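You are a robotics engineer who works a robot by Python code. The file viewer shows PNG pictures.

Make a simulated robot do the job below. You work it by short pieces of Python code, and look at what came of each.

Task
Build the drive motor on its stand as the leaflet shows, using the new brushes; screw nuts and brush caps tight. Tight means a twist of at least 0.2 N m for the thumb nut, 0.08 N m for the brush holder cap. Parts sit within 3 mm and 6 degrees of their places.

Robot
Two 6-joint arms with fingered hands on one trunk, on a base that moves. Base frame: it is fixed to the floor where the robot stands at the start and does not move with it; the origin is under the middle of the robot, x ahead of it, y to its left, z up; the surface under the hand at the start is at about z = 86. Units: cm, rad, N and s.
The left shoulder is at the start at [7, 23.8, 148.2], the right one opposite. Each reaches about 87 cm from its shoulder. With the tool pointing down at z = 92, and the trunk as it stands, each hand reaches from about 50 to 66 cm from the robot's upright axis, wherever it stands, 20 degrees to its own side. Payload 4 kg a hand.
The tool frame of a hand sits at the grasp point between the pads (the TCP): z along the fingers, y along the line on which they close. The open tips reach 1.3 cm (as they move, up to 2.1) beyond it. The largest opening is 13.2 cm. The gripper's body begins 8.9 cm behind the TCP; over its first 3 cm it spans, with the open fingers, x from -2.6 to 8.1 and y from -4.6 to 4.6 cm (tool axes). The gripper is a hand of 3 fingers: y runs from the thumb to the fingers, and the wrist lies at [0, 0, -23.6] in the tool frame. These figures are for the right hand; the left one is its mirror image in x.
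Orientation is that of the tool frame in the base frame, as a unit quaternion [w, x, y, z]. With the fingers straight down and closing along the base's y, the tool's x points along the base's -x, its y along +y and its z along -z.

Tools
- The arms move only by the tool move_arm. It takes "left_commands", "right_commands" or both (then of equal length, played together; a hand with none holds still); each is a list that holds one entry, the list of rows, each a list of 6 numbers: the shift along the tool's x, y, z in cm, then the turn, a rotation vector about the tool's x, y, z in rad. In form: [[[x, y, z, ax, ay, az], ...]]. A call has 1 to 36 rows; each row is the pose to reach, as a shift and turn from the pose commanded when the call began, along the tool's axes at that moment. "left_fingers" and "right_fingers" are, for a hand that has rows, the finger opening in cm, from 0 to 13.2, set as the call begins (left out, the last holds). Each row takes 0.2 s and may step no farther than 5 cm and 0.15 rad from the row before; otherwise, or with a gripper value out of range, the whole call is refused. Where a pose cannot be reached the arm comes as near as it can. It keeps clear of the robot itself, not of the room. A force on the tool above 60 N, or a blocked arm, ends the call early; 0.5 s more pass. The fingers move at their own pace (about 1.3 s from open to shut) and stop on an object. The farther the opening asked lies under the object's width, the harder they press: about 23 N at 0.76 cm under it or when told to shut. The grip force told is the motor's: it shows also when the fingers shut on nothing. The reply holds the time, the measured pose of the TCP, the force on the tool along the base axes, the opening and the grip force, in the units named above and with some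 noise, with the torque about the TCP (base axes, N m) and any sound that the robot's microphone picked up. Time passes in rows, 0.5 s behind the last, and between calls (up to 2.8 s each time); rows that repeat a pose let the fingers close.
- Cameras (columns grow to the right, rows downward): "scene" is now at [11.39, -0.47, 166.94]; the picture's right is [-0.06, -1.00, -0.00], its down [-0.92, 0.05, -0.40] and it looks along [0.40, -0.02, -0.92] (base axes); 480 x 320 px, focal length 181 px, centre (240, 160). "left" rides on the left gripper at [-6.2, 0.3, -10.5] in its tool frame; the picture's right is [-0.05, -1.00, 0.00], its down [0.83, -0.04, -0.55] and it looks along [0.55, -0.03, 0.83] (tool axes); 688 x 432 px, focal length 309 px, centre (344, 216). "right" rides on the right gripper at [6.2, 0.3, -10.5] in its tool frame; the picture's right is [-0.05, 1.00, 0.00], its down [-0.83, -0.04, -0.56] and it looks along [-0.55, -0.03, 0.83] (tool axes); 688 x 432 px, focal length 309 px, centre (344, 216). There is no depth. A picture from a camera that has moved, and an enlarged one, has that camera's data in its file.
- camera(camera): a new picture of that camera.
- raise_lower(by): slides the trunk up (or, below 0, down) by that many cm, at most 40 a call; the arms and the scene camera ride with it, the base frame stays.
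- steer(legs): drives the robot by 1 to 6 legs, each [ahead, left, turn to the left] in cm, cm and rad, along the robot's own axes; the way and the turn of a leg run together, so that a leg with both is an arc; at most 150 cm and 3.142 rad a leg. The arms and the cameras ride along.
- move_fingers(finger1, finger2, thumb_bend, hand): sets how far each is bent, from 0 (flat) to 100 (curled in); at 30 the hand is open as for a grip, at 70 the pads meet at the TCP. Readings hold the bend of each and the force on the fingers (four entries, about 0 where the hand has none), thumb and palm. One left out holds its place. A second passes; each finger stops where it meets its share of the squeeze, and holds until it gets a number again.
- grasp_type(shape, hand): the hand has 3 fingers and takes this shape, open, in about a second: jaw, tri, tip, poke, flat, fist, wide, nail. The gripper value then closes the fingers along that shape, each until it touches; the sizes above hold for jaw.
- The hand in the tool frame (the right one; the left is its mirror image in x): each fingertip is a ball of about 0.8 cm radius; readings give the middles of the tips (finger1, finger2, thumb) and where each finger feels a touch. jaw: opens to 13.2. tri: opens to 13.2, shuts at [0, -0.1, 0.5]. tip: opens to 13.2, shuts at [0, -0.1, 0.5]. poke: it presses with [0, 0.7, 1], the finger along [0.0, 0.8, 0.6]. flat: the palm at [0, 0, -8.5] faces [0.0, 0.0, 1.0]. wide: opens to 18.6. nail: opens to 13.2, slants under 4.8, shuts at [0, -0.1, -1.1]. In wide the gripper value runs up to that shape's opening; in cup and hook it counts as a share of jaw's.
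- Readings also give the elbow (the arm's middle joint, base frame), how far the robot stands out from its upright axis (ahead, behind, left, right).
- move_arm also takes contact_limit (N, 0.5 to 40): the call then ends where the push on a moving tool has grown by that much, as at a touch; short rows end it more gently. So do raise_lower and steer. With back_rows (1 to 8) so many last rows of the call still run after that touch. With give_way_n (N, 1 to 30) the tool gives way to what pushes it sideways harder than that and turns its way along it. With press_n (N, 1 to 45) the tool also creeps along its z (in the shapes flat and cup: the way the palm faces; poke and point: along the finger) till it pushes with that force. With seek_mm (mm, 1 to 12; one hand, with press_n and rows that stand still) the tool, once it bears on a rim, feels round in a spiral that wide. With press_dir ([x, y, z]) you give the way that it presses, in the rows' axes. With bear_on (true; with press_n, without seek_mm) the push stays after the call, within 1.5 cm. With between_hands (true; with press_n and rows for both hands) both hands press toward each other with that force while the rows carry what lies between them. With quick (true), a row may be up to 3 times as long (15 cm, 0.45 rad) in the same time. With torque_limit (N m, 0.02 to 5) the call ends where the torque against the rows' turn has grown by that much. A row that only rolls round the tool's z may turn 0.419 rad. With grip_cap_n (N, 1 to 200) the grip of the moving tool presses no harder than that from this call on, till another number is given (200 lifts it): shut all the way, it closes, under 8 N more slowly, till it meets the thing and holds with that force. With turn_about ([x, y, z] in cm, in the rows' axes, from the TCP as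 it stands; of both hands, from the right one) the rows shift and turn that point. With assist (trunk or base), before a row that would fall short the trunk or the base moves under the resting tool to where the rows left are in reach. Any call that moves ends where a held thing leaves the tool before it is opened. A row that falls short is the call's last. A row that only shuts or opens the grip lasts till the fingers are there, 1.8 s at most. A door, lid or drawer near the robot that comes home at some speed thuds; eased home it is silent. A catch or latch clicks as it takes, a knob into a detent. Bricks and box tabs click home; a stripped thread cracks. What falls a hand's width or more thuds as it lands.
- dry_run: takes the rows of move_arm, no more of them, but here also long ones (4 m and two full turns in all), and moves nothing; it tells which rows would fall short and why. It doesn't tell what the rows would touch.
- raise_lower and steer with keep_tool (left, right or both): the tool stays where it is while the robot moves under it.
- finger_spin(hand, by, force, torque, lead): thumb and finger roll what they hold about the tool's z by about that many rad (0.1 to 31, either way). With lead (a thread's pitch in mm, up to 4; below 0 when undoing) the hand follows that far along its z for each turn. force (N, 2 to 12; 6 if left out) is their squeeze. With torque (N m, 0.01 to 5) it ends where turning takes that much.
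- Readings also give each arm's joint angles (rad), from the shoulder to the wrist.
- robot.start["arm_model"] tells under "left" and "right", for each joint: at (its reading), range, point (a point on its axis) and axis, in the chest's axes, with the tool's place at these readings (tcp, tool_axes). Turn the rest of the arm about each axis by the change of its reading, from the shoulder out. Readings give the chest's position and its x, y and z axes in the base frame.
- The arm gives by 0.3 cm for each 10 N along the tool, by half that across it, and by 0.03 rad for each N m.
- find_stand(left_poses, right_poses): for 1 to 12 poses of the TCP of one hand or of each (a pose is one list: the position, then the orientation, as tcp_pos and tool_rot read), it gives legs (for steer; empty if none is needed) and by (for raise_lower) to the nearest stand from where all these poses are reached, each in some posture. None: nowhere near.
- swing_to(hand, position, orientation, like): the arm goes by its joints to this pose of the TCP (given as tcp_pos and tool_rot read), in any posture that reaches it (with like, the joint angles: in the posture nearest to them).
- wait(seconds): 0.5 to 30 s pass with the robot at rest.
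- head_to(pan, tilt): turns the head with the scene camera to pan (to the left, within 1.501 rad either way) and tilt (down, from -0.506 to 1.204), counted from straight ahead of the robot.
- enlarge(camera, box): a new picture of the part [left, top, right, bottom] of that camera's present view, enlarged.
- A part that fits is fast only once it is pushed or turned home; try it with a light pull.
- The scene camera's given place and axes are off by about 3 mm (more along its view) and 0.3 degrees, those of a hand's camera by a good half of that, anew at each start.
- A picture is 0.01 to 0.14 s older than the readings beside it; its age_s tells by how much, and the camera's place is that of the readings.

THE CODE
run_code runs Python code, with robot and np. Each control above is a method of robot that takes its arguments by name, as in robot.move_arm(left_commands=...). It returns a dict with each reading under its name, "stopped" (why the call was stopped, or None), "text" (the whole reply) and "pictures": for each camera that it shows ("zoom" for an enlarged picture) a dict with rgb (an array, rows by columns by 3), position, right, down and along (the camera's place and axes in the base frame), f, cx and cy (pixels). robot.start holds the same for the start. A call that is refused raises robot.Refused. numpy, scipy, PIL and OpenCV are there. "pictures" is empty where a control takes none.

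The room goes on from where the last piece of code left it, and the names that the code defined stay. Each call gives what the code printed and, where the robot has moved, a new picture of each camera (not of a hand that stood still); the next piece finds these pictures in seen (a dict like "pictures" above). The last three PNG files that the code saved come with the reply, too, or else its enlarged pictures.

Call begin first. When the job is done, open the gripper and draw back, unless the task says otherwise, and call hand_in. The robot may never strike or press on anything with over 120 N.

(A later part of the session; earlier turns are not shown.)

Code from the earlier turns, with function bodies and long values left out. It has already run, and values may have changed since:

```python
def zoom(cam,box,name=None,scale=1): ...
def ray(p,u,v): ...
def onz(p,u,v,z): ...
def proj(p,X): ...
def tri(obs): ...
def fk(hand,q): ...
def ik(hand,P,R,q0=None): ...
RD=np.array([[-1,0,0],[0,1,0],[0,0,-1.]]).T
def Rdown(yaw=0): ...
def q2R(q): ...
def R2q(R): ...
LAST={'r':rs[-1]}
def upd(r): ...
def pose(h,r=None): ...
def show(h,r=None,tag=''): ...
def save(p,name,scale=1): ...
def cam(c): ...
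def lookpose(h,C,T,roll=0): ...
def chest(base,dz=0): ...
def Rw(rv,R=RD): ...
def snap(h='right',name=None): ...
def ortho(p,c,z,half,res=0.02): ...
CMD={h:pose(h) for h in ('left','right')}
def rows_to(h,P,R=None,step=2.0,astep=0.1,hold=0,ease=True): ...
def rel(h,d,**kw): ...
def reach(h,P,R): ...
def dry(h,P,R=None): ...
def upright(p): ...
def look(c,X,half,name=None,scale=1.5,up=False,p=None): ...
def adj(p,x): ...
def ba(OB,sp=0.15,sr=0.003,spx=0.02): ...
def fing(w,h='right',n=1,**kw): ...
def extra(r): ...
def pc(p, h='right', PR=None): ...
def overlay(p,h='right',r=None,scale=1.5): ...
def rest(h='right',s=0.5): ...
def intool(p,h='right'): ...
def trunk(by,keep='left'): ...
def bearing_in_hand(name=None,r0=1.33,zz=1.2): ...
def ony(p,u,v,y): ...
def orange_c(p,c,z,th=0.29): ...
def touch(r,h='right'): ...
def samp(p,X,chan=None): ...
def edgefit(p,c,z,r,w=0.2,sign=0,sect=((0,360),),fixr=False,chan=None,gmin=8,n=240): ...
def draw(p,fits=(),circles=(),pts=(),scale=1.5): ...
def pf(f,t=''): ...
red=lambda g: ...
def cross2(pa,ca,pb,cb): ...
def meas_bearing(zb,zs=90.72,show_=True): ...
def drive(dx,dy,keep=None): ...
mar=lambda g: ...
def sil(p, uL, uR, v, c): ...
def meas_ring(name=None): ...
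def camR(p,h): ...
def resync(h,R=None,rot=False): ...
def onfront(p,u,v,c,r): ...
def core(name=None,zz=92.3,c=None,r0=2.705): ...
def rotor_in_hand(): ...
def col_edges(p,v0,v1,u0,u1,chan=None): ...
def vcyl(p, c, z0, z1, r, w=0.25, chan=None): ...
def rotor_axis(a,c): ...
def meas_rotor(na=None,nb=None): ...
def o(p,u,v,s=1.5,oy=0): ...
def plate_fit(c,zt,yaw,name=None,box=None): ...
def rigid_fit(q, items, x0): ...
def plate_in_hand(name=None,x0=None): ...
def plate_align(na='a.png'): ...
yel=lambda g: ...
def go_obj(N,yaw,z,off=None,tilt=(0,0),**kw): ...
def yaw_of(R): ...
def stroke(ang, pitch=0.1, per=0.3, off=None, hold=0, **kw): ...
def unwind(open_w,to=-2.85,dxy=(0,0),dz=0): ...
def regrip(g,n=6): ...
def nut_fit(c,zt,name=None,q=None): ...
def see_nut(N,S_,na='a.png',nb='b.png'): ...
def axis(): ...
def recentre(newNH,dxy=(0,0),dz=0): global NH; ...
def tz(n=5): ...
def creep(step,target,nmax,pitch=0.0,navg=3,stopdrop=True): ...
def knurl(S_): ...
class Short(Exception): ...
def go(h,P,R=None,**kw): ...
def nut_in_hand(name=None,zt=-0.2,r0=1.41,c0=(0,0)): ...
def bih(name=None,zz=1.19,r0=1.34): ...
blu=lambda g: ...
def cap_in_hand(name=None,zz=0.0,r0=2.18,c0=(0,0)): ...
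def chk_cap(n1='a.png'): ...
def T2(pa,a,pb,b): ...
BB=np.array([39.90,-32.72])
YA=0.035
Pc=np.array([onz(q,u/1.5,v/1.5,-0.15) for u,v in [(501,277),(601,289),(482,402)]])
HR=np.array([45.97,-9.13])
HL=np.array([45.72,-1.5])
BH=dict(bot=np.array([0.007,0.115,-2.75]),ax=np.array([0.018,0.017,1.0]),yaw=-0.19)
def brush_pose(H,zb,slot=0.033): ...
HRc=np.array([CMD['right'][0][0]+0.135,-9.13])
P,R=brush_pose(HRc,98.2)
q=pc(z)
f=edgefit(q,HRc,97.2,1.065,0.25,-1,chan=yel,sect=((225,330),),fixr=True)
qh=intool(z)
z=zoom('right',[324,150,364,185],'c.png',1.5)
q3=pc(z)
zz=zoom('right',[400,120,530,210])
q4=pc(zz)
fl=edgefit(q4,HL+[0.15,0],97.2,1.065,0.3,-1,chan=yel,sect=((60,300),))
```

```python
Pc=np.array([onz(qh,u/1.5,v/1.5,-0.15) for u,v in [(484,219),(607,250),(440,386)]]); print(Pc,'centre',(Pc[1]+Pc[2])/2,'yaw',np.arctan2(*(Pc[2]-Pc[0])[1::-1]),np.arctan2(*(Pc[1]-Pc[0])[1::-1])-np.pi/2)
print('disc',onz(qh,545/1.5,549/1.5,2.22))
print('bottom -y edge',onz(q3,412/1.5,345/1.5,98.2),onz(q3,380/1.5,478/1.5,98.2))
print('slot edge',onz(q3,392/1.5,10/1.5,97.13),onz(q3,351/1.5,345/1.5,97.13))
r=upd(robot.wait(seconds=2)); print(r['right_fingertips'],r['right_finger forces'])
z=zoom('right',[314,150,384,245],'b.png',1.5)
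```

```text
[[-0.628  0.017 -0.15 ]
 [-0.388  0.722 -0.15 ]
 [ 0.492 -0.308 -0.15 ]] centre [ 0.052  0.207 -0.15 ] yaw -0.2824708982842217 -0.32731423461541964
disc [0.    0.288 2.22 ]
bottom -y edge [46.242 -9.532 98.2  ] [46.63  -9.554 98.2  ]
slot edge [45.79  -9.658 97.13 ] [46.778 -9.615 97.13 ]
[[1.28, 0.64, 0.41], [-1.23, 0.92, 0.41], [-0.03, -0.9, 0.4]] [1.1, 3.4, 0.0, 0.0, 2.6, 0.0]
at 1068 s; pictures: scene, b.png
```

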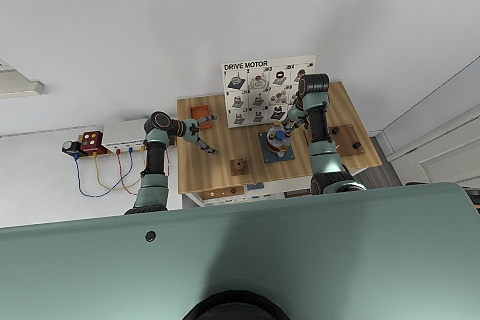

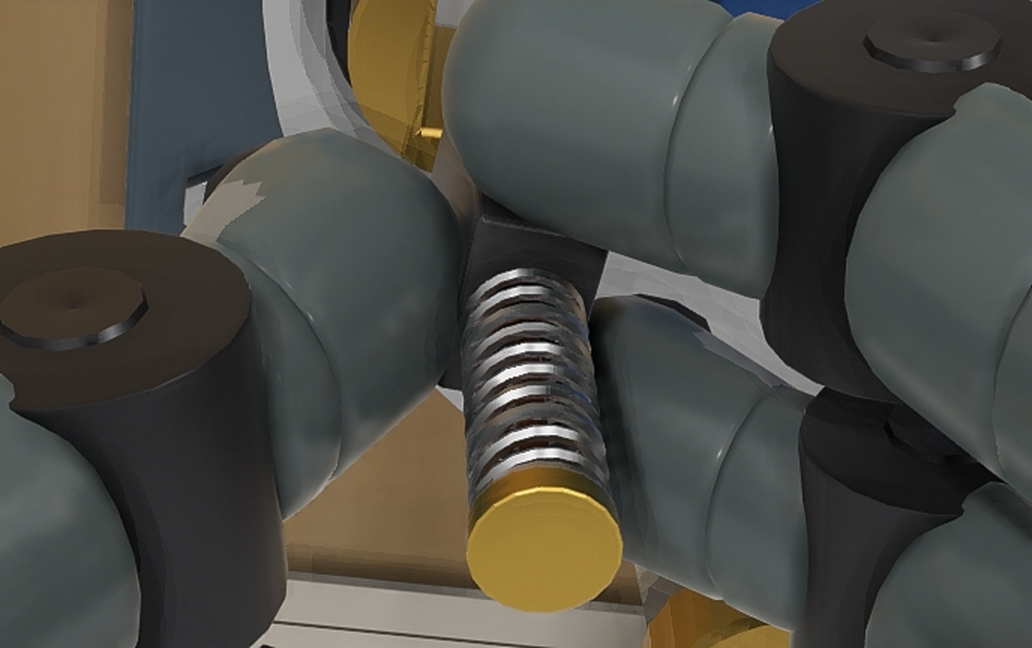

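```python
B=CMD['right'][1]@RD.T
BH['bot']=np.array([0.04,0.14,-2.75])
Wb=CMD['right'][0]+B@BH['bot']; print(Wb)
BH['ax']=np.array([0.003,0.032,1.0]); BH['yaw']=-0.285
HRc=Wb[:2]+[0,-0.075]
P,R=brush_pose(HRc,97.6,slot=0.04); go('right',P,R,step=0.15,astep=0.03,contact_limit=2)
upd(robot.wait(seconds=0.5)); print(pose('right')[0],CMD['right'][0])
s1=look('left',[46,-9.13,97.8],3.0,'a.png',up=True)
z=zoom('right',[314,150,384,245],'b.png',1.5); qh=intool(z)
z=zoom('right',[324,145,364,185],'c.png',1.5); q3=pc(z)
```

```text
[46.194 -9.098 98.201]
 right P [ 46.14  -9.4  100.51] rv [ 0.026 -0.002  0.323] F [0.3, -0.3, -0.6] T [0.01, 0.01, 0.0] w 0.22 g 4.4 stop None
[ 46.16  -9.41 100.51] [ 46.235  -9.399 100.344]
at 1070 s; pictures: scene, right, a.png, b.png, c.png
```

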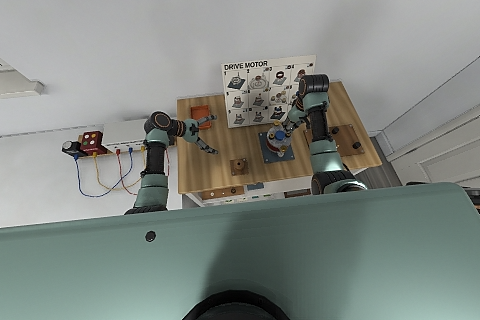

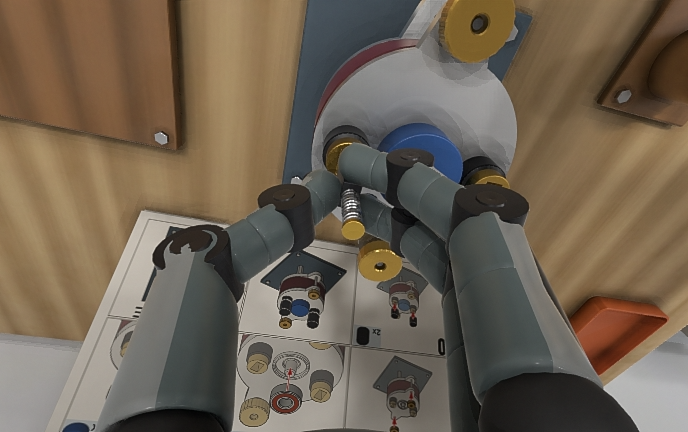

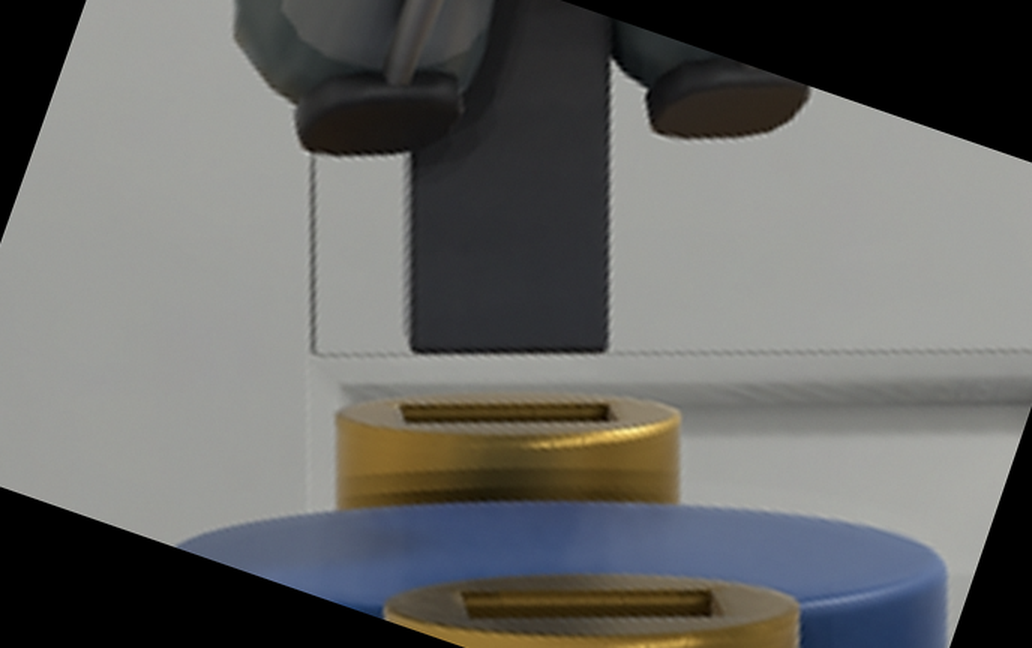

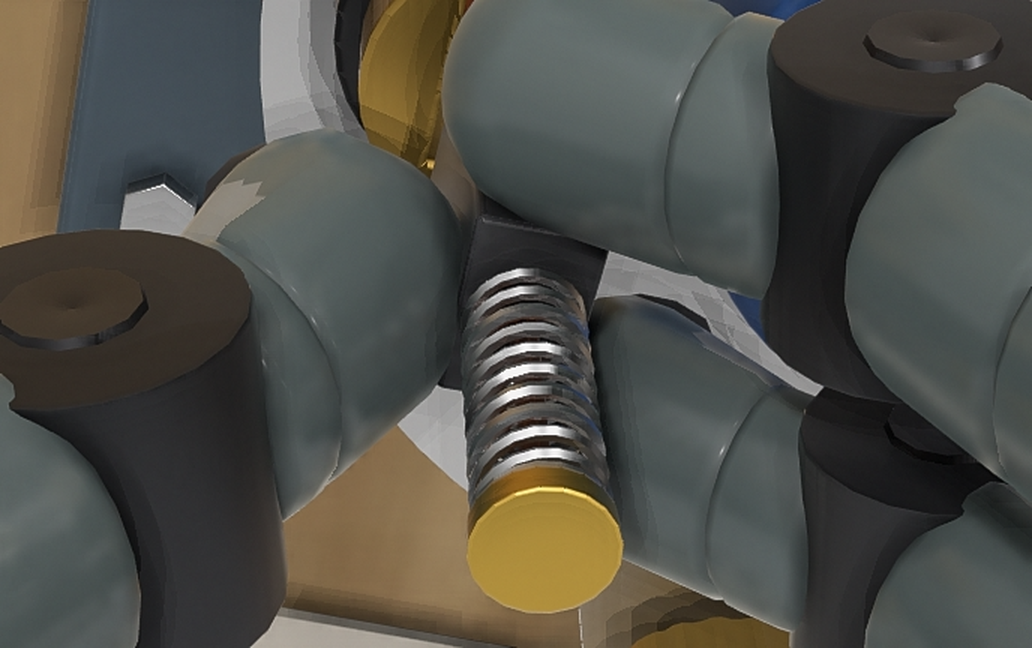

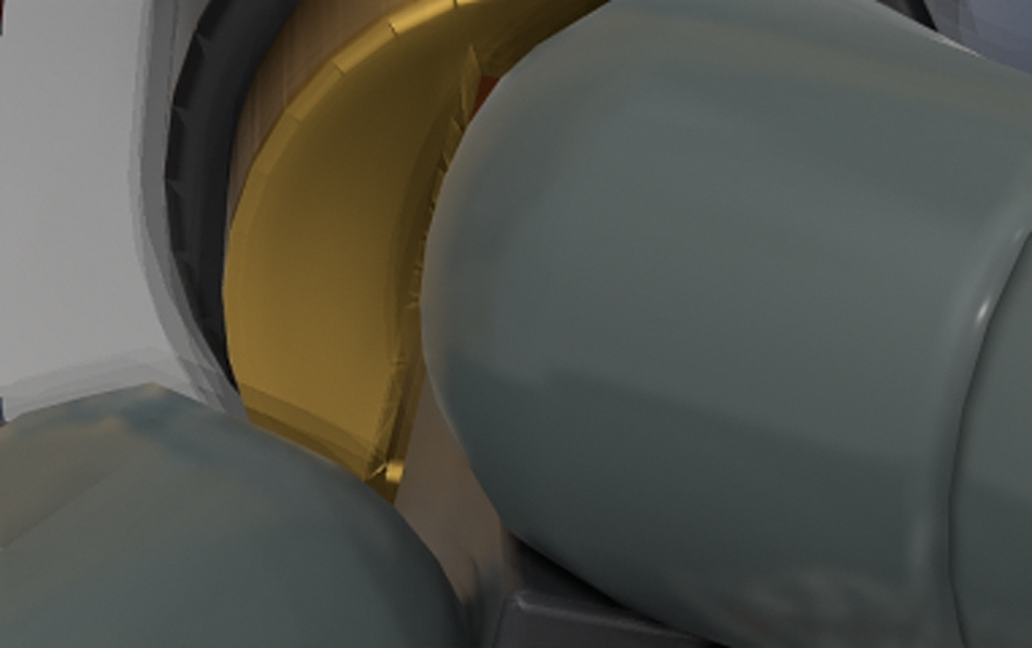

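```python
print('bottom -y edge',onz(q3,426/1.5,380/1.5,97.6),onz(q3,395/1.5,503/1.5,97.6))
print('slot edge',onz(q3,481/1.5,77/1.5,97.13),onz(q3,386/1.5,463/1.5,97.13))
r=rel('right',[0.0,0,-0.75],step=0.06,contact_limit=1.2)
upd(robot.wait(seconds=0.5)); print(LAST['r']['right_mean force'],CMD['right'][0],LAST['r']['right_finger forces'])
s1=look('left',[46,-9.13,97.8],3.0,'a.png',up=True)
z=zoom('right',[314,150,384,245],'b.png',1.5)
```

```text
bottom -y edge [46.273 -9.601 97.6  ] [46.681 -9.586 97.6  ]
slot edge [45.509 -9.632 97.13 ] [46.779 -9.583 97.13 ]
 right P [46.15 -9.45 99.74] rv [ 0.026 -0.002  0.323] F [-0.4, -0.2, -0.1] T [0.02, 0.01, -0.02] w 0.22 g 4.6 stop None
[-0.37, -0.07, -0.31] [46.235 -9.399 99.594] [1.0, 3.4, 0.0, 0.0, 2.6, 0.0]
at 1075 s; pictures: scene, right, a.png, b.png
```

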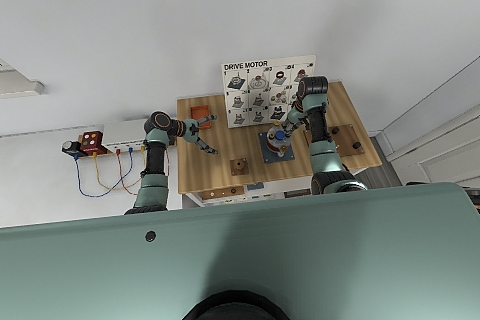

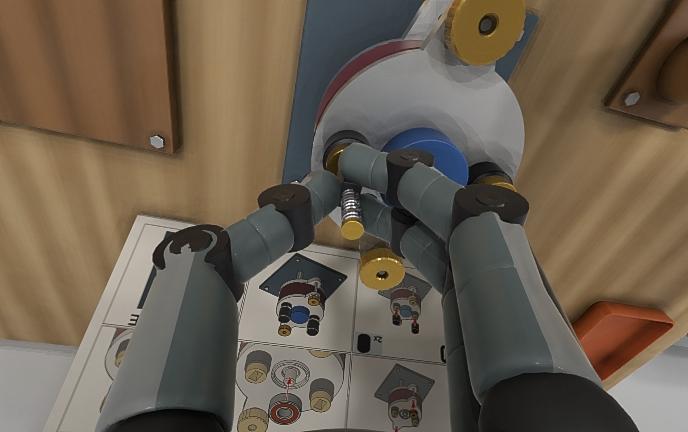

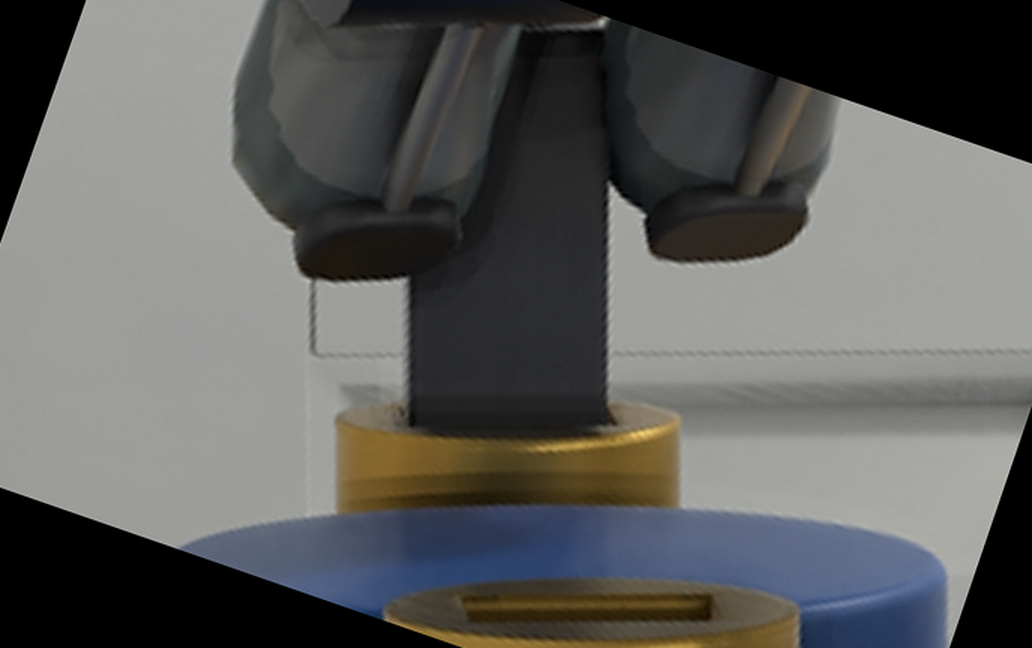

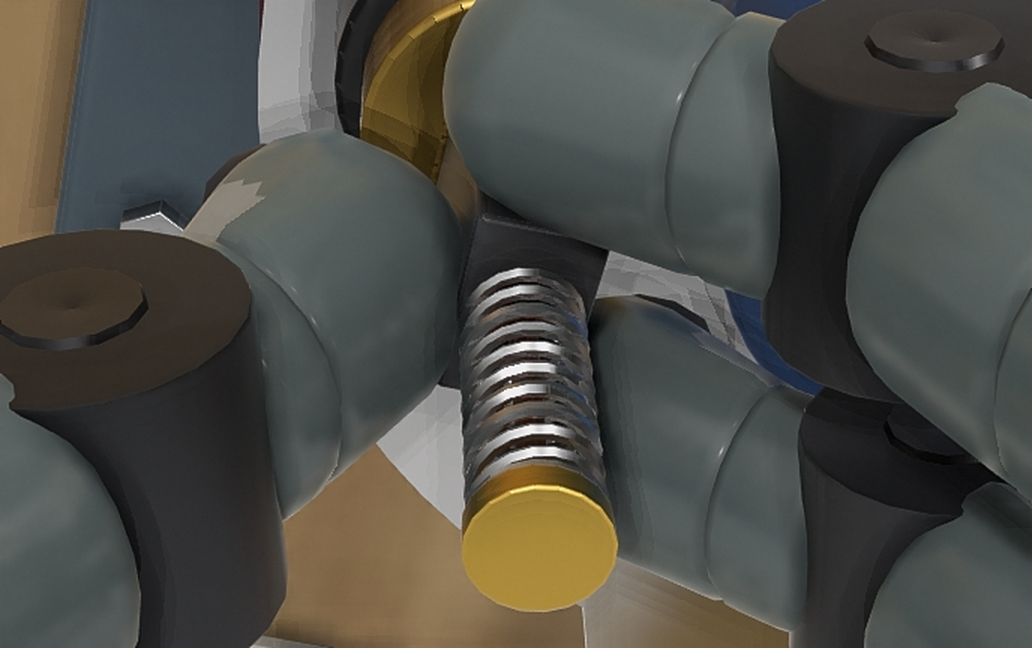

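```python
r=rel('right',[0.0,0.02,-0.72],step=0.08,contact_limit=1.5)
upd(robot.wait(seconds=0.5)); print(LAST['r']['right_mean force'],CMD['right'][0],LAST['r']['right_finger forces'])
s1=look('left',[46,-9.13,98.3],3.5,'a.png',up=True)
r=fing(1.6,n=5)
upd(robot.wait(seconds=0.5))
s1=look('left',[46,-9.13,98.3],3.5,'b.png',up=True)
z=zoom('right',[304,140,394,245],'c.png',1.5)
```

```text
right P [46.09 -9.26 98.97] rv [ 0.026 -0.002  0.323] F [0.4, 0.1, 1.0] T [0.0, -0.04, -0.03] w 0.22 g 3.9 stop None
[0.19, 0.25, 0.22] [46.235 -9.379 98.874] [1.2, 3.3, 0.0, 0.1, 2.7, 0.0]
  w 1.6 -> 1.59 g 0.1 tips [[1.22, 1.5, 0.53], [-1.17, 1.59, 0.57], [0.0, -1.73, 0.44]] ff [0.0, 0.0, 0.1, 0.0, 0.0, 0.0] F [-0.11, -0.03, 0.07] None []
at 1081 s; pictures: scene, right, a.png, b.png, c.png
```

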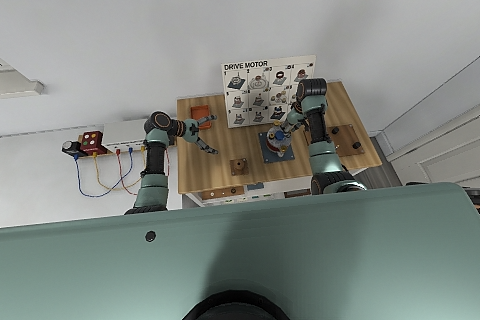

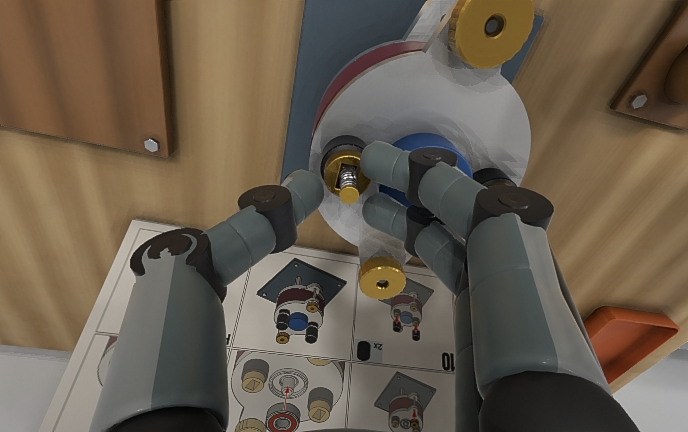

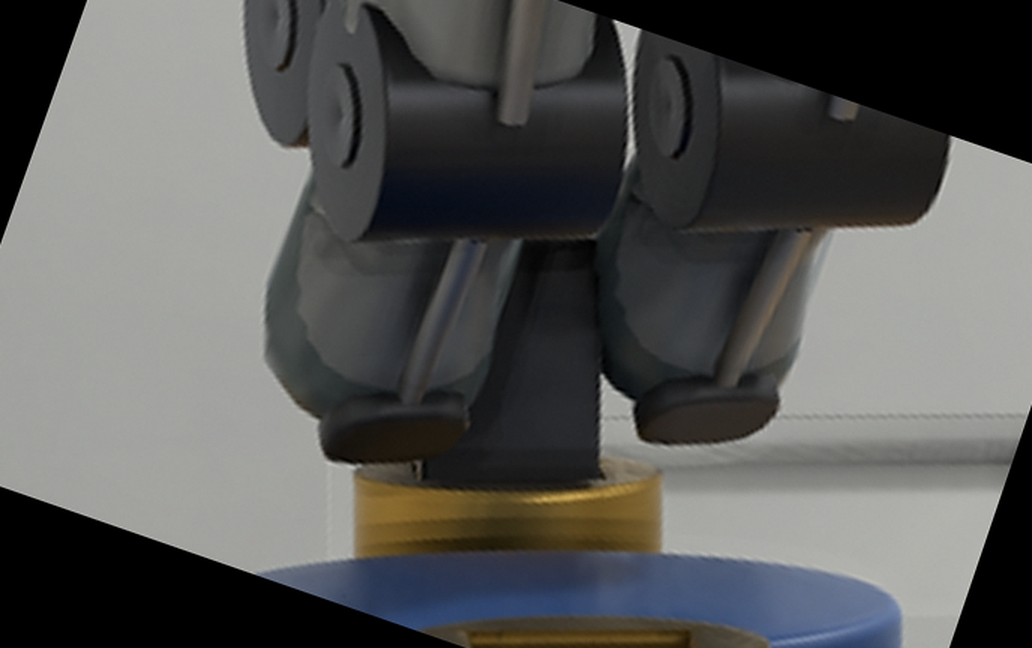

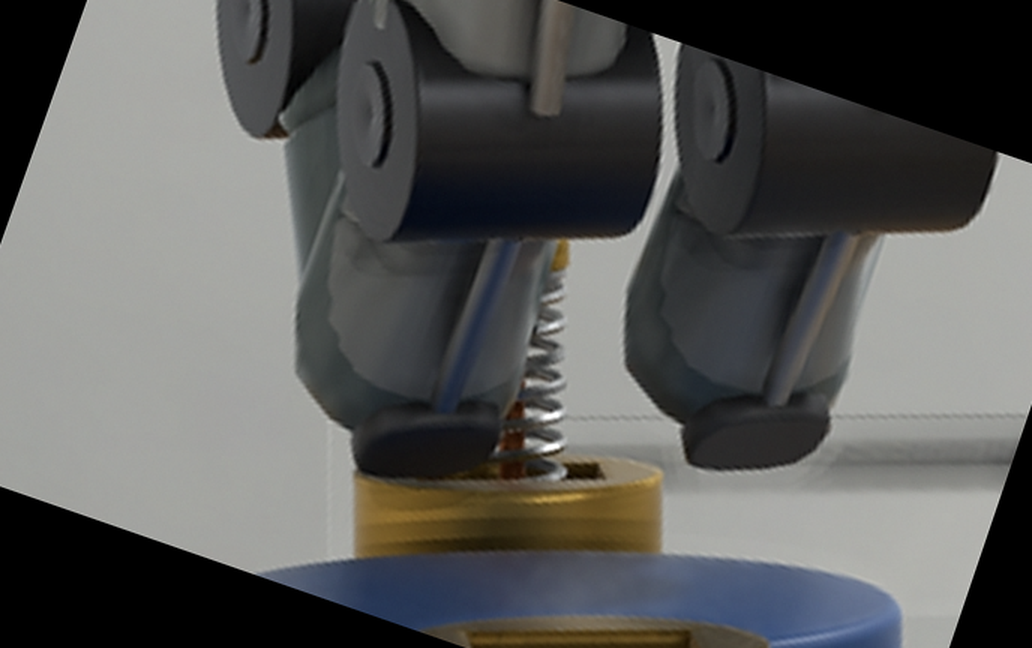

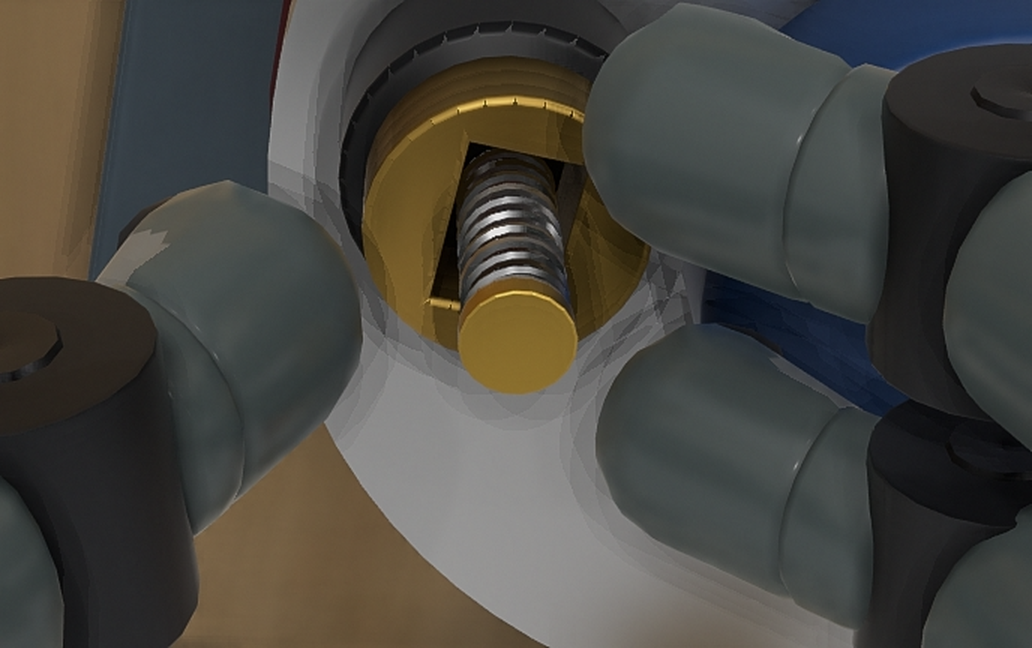

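```python
fing(2.4,n=2)
rel('right',[0,0,3.2],step=0.5)
s1=look('left',[46,-6,98],5,'b.png',up=True)
go('right',[BB[0],BB[1],101],Rdown(YA),step=2)
print(dry('right',[BB[0],BB[1],89.7],Rdown(YA)))
go('right',[BB[0],BB[1],94],step=1.0)
upd(robot.wait(seconds=0.5)); resync('right')
z=zoom('right',[284,110,404,230]); q=intool(z)
zz=92.03-CMD['right'][0][2]
f=edgefit(q,[0,0],zz,0.385,0.25,-1,chan=yel,sect=((-80,80),),fixr=True); pf(f,'disc')
save(draw(q,[f]),'a.png')
```

```text
w 2.4 -> 2.43 g 0.1 tips [[1.25, 2.08, 0.47], [-1.22, 1.93, 0.53], [-0.02, -1.97, 0.45]] ff [0.0, 0.0, 0.0, 0.0, 0.1, 0.0] F [-0.02, -0.12, -0.26] None []
 right P [ 46.05  -9.44 102.21] rv [ 0.026 -0.002  0.323] F [1.0, 0.1, -0.1] T [0.01, -0.02, 0.01] w 2.43 g 0.0 stop None
 right P [ 39.94 -32.71 100.95] rv [ 0.004 -0.002  0.036] F [-0.2, -0.4, 0.2] T [0.02, -0.02, 0.02] w 2.43 g 0.1 stop None
True
 right P [ 39.99 -32.75  94.06] rv [ 0.004 -0.002  0.036] F [-0.1, -0.7, -0.4] T [0.02, 0.01, -0.01] w 2.43 g 0.1 stop None
resync right [ 39.939 -32.791  94.046] was [ 39.9  -32.72  94.  ] tcp-cam [0.142 0.122 0.068] rot err [ 0.002 -0.002  0.001] [ 0.002 -0.002  0.005]
disc (array([0.101, 0.122]), 0.385, np.float64(-2.0161847366255756), 92, 107, 0.008)
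at 1092 s; pictures: scene, right, b.png, a.png
```

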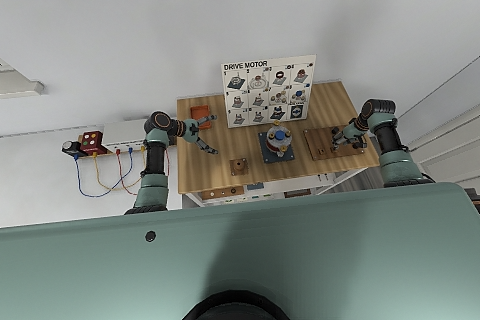

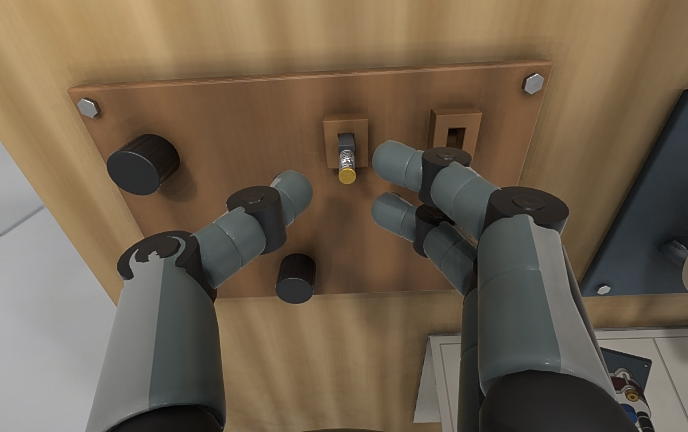

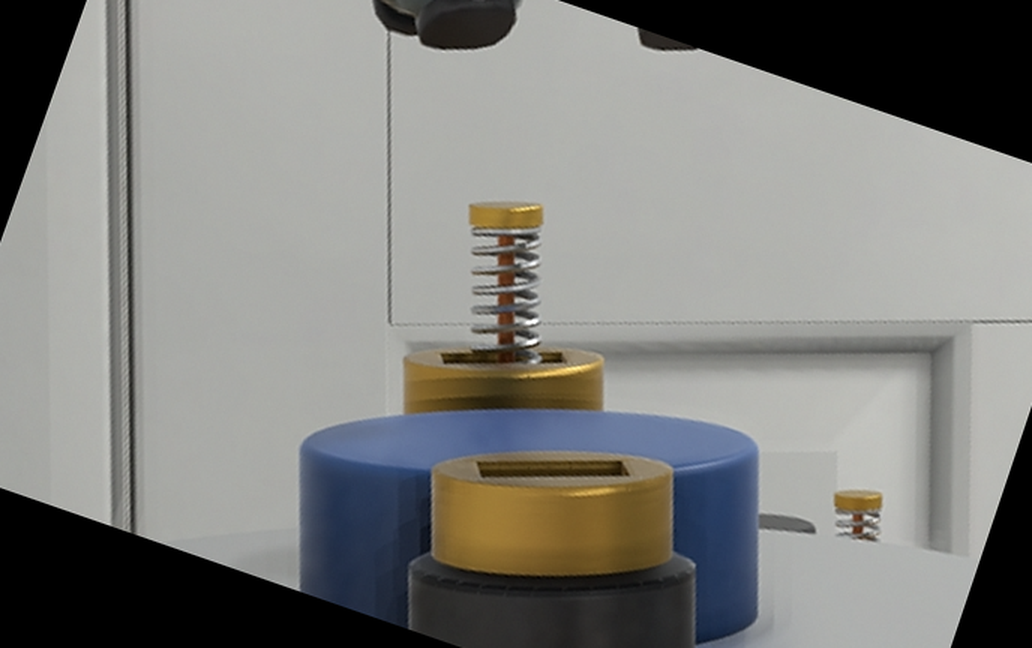

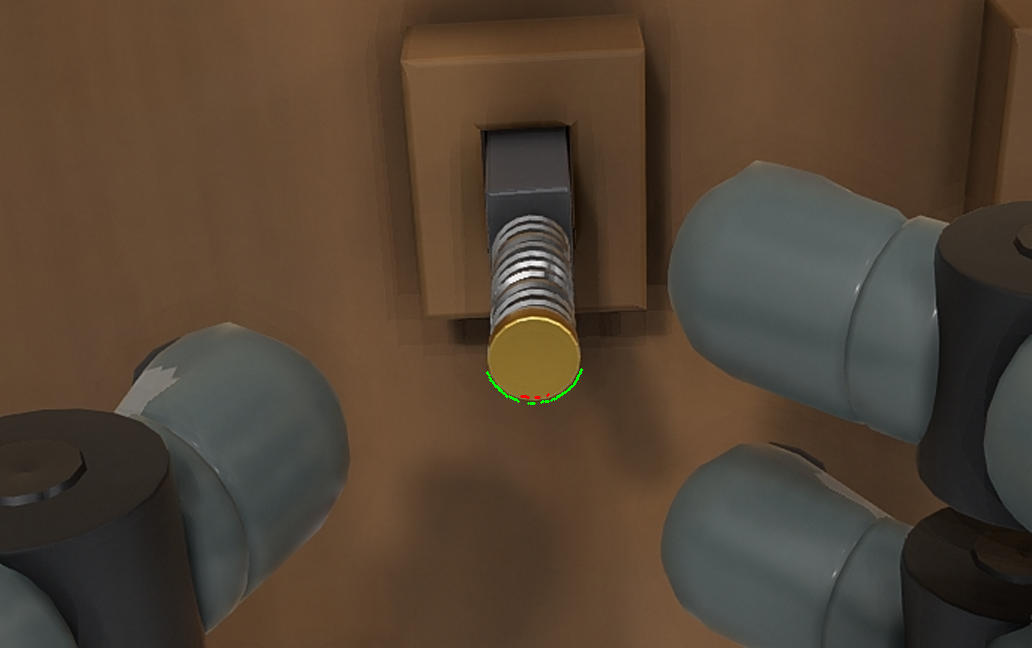

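```python
print(onz(q,534/1.5,357/1.5,zz))
P=CMD['right'][0]
go('right',[P[0]+0.04,P[1]+0.03,89.8],step=0.4,contact_limit=3)
upd(robot.wait(seconds=0.5)); print(pose('right')[0])
z=zoom('right',[284,150,404,255],'a.png',1.5); q=intool(z)
```

```text
[ 0.044  0.122 -2.016]
 right P [ 39.91 -32.65  89.99] rv [ 0.002 -0.002  0.036] F [0.2, 0.1, 0.0] T [0.0, 0.0, 0.0] w 2.43 g 0.0 stop None
[ 39.93 -32.63  90.01]
at 1096 s; pictures: scene, right, a.png
```

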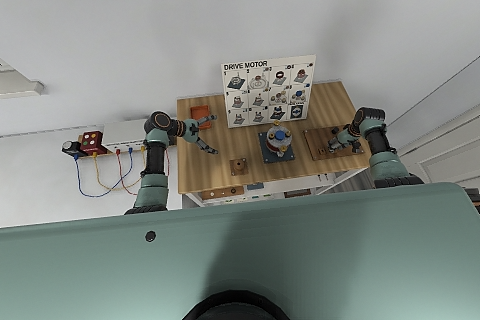

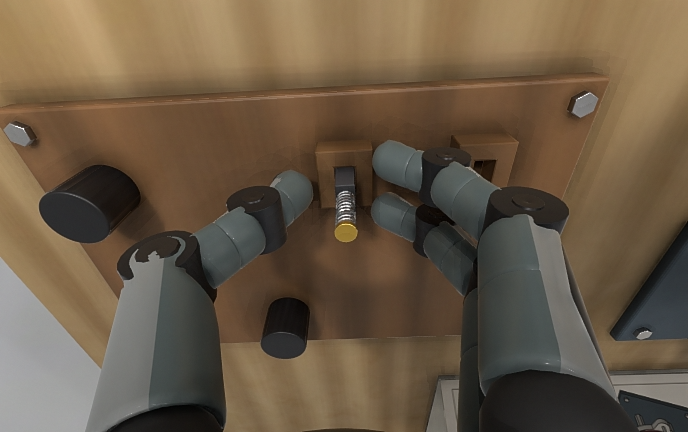

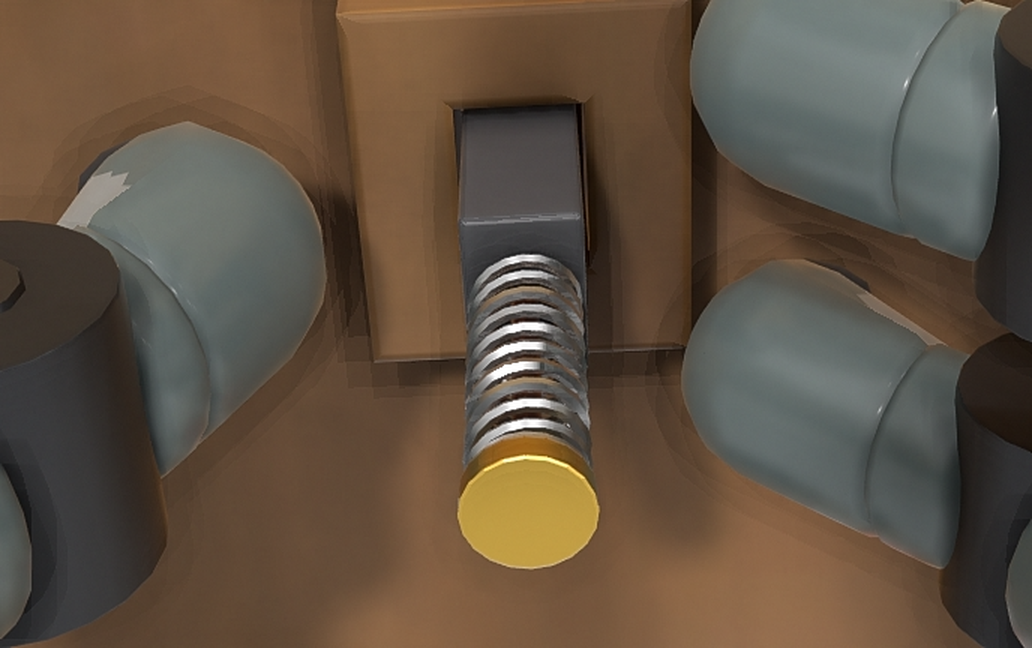

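```python
rel('right',[0.13,-0.07,0],step=0.3)
upd(robot.wait(seconds=0.5))
fing(1.2,n=3,grip_cap_n=4)
z=zoom('right',[284,150,404,255],'a.png',1.5); q=intool(z)
```

```text
right P [ 40.   -32.7   89.92] rv [ 0.002 -0.002  0.036] F [-0.1, -0.5, 0.4] T [-0.01, 0.0, -0.01] w 2.43 g 0.1 stop None
  w 1.2 -> 1.02 g 0.1 tips [[1.16, 1.29, 0.61], [-1.24, 1.37, 0.52], [0.01, -1.46, 0.44]] ff [0.1, 0.0, 0.0, 0.1, 0.0, 0.1] F [0.31, -0.03, -0.27] None []
at 1098 s; pictures: scene, right, a.png
```

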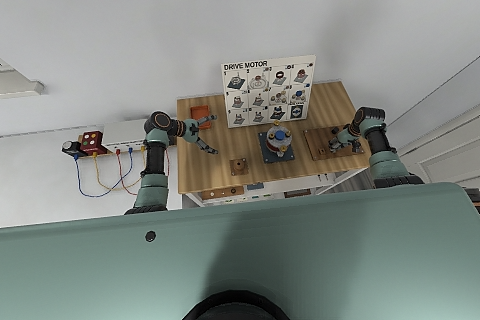

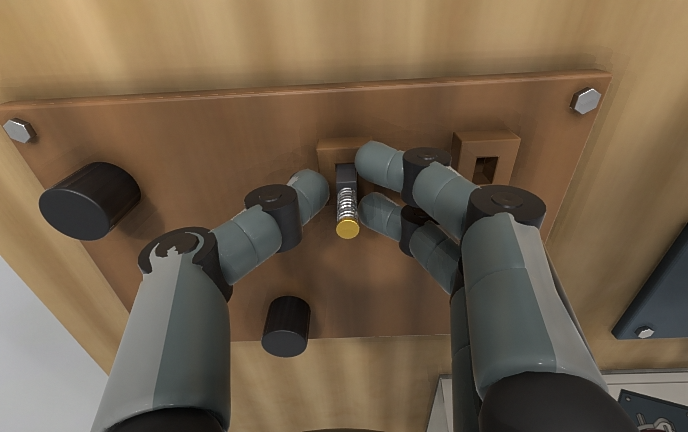

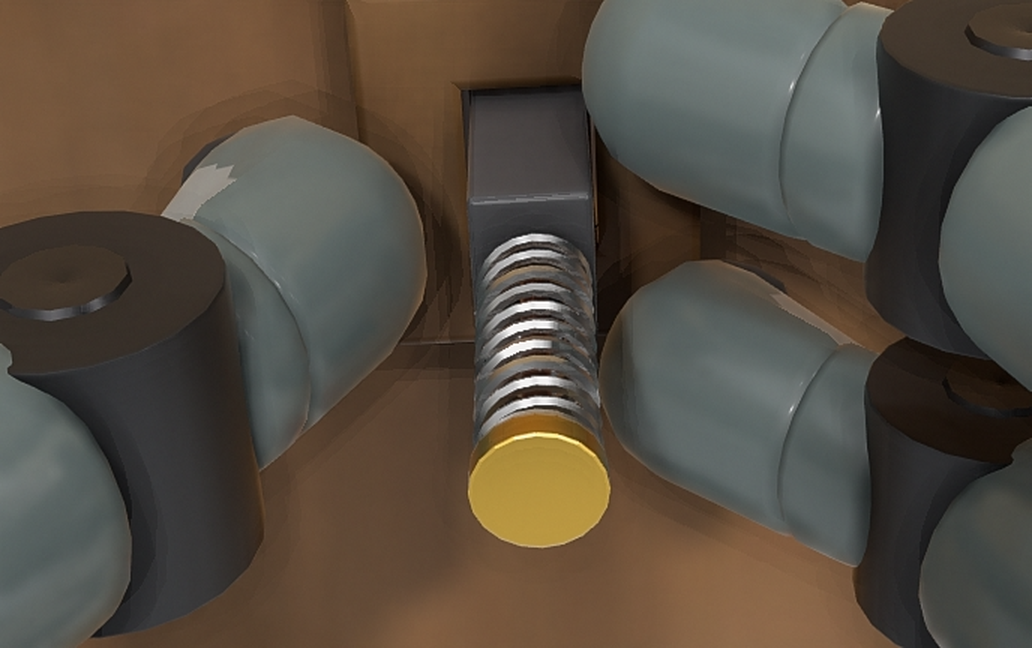

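```python
r=fing(0,n=8,grip_cap_n=4); print(touch(r))
z=zoom('right',[284,150,404,255],'a.png',1.5)
r=rel('right',[0,0,1.4],step=0.15); print(r['right_finger forces'],r['right_fingertips'],touch(r))
upd(robot.wait(seconds=2))
z=zoom('right',[314,150,384,245],'b.png',1.5); qh=intool(z)
```

```text
w 0 -> 0.0 g 4.1 tips [[1.2, 0.91, 0.63], [-1.2, 0.49, 0.39], [-0.03, -0.92, 0.42]] ff [6.7, 2.3, 0.1, 0.1, 4.9, 0.0] F [-0.08, -0.07, 1.12] None []
[[0.76, 0.54, 0.88], [-0.52, 0.47, 0.44], [0.03, -0.22, 0.52]]
 right P [ 40.01 -32.79  91.18] rv [ 0.004 -0.002  0.036] F [0.5, -0.4, 0.2] T [0.01, 0.0, 0.01] w 0.0 g 3.6 stop None
[5.7, 2.7, 0.0, 0.0, 4.3, 0.1] [[1.2, 0.91, 0.63], [-1.22, 0.66, 0.57], [-0.09, -0.87, 0.43]] [[0.75, 0.61, 0.59], [-0.68, 0.49, 0.49], [0.09, -0.25, 0.5]]
at 1106 s; pictures: scene, right, a.png, b.png
```

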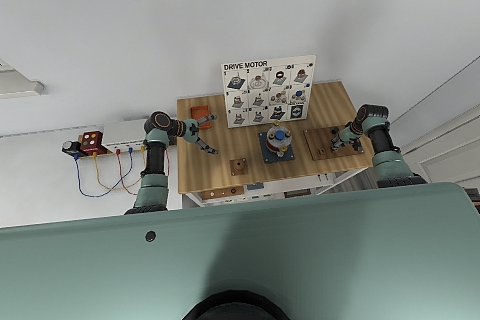

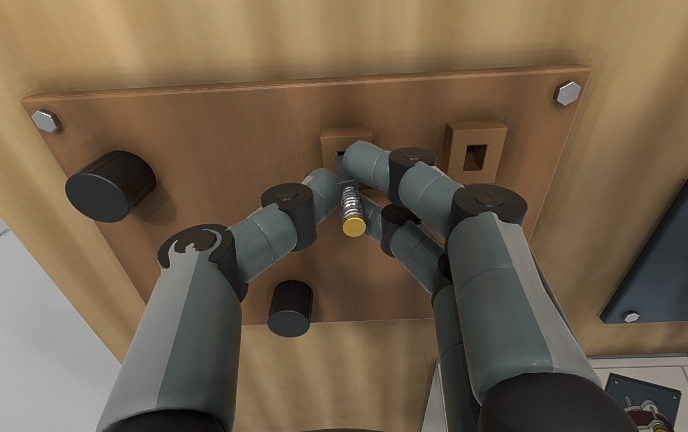

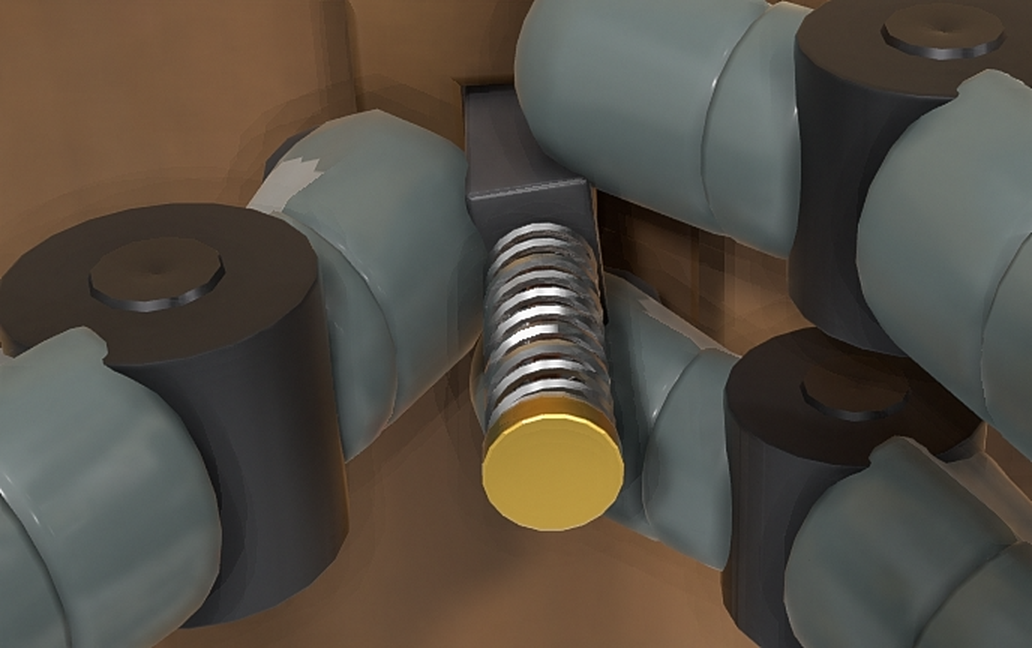

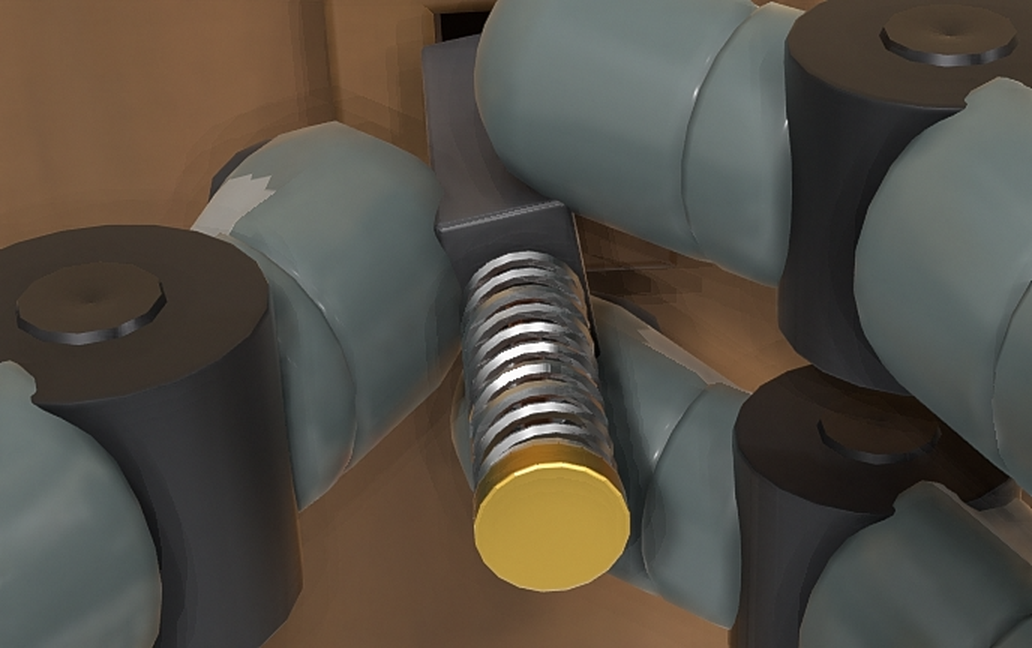

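```python
r=rel('right',[0,0,11.5],step=0.8); print(r['right_finger forces'],r['right_fingertips'],touch(r))
print(dry('right',[HL[0],HL[1],102.7],Rdown(-0.22)))
go('right',[43,-15,102.8],Rdown(-0.1),step=1.2,astep=0.08)
go('right',[43,HL[1],102.8],Rdown(-0.22),step=1.2,astep=0.08)
go('right',[HL[0],HL[1],102],Rdown(-0.22),step=0.8,astep=0.08)
upd(robot.wait(seconds=1)); resync('right')
s1=look('left',CMD['right'][0]+[0,0,-3.0],4.2,'a.png',up=True)
z=zoom('right',[314,150,384,245],'b.png',1.5); qh=intool(z)
```

```text
right P [ 39.95 -32.92 102.8 ] rv [ 0.004 -0.002  0.036] F [0.0, 0.2, 0.4] T [0.01, 0.0, 0.0] w 0.0 g 2.9 stop None
[5.7, 2.8, 0.1, 0.0, 4.3, 0.0] [[1.2, 0.91, 0.63], [-1.22, 0.66, 0.57], [-0.02, -0.82, 0.47]] [[0.71, 0.62, 0.61], [-0.62, 0.57, 0.46], [0.1, -0.21, 0.46]]
True
 right P [ 43.   -14.89 102.93] rv [-0.004 -0.006 -0.096] F [-0.3, -0.2, -0.3] T [0.0, 0.01, -0.02] w 0.0 g 3.0 stop None
 right P [ 42.76  -1.49 102.87] rv [-0.002 -0.004 -0.216] F [0.4, 0.1, 0.2] T [-0.01, -0.01, -0.01] w 0.0 g 3.1 stop None
 right P [ 45.5   -1.35 101.98] rv [-0.002 -0.004 -0.216] F [0.7, -0.6, -0.3] T [0.0, -0.03, 0.0] w 0.0 g 3.3 stop None
resync right [ 45.518  -1.399 101.988] was [ 45.72  -1.5  102.  ] tcp-cam [-0.016  0.119  0.003] rot err [-0.002 -0.004  0.004] [-0.    -0.004  0.006]
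at 1122 s; pictures: scene, right, a.png, b.png
```

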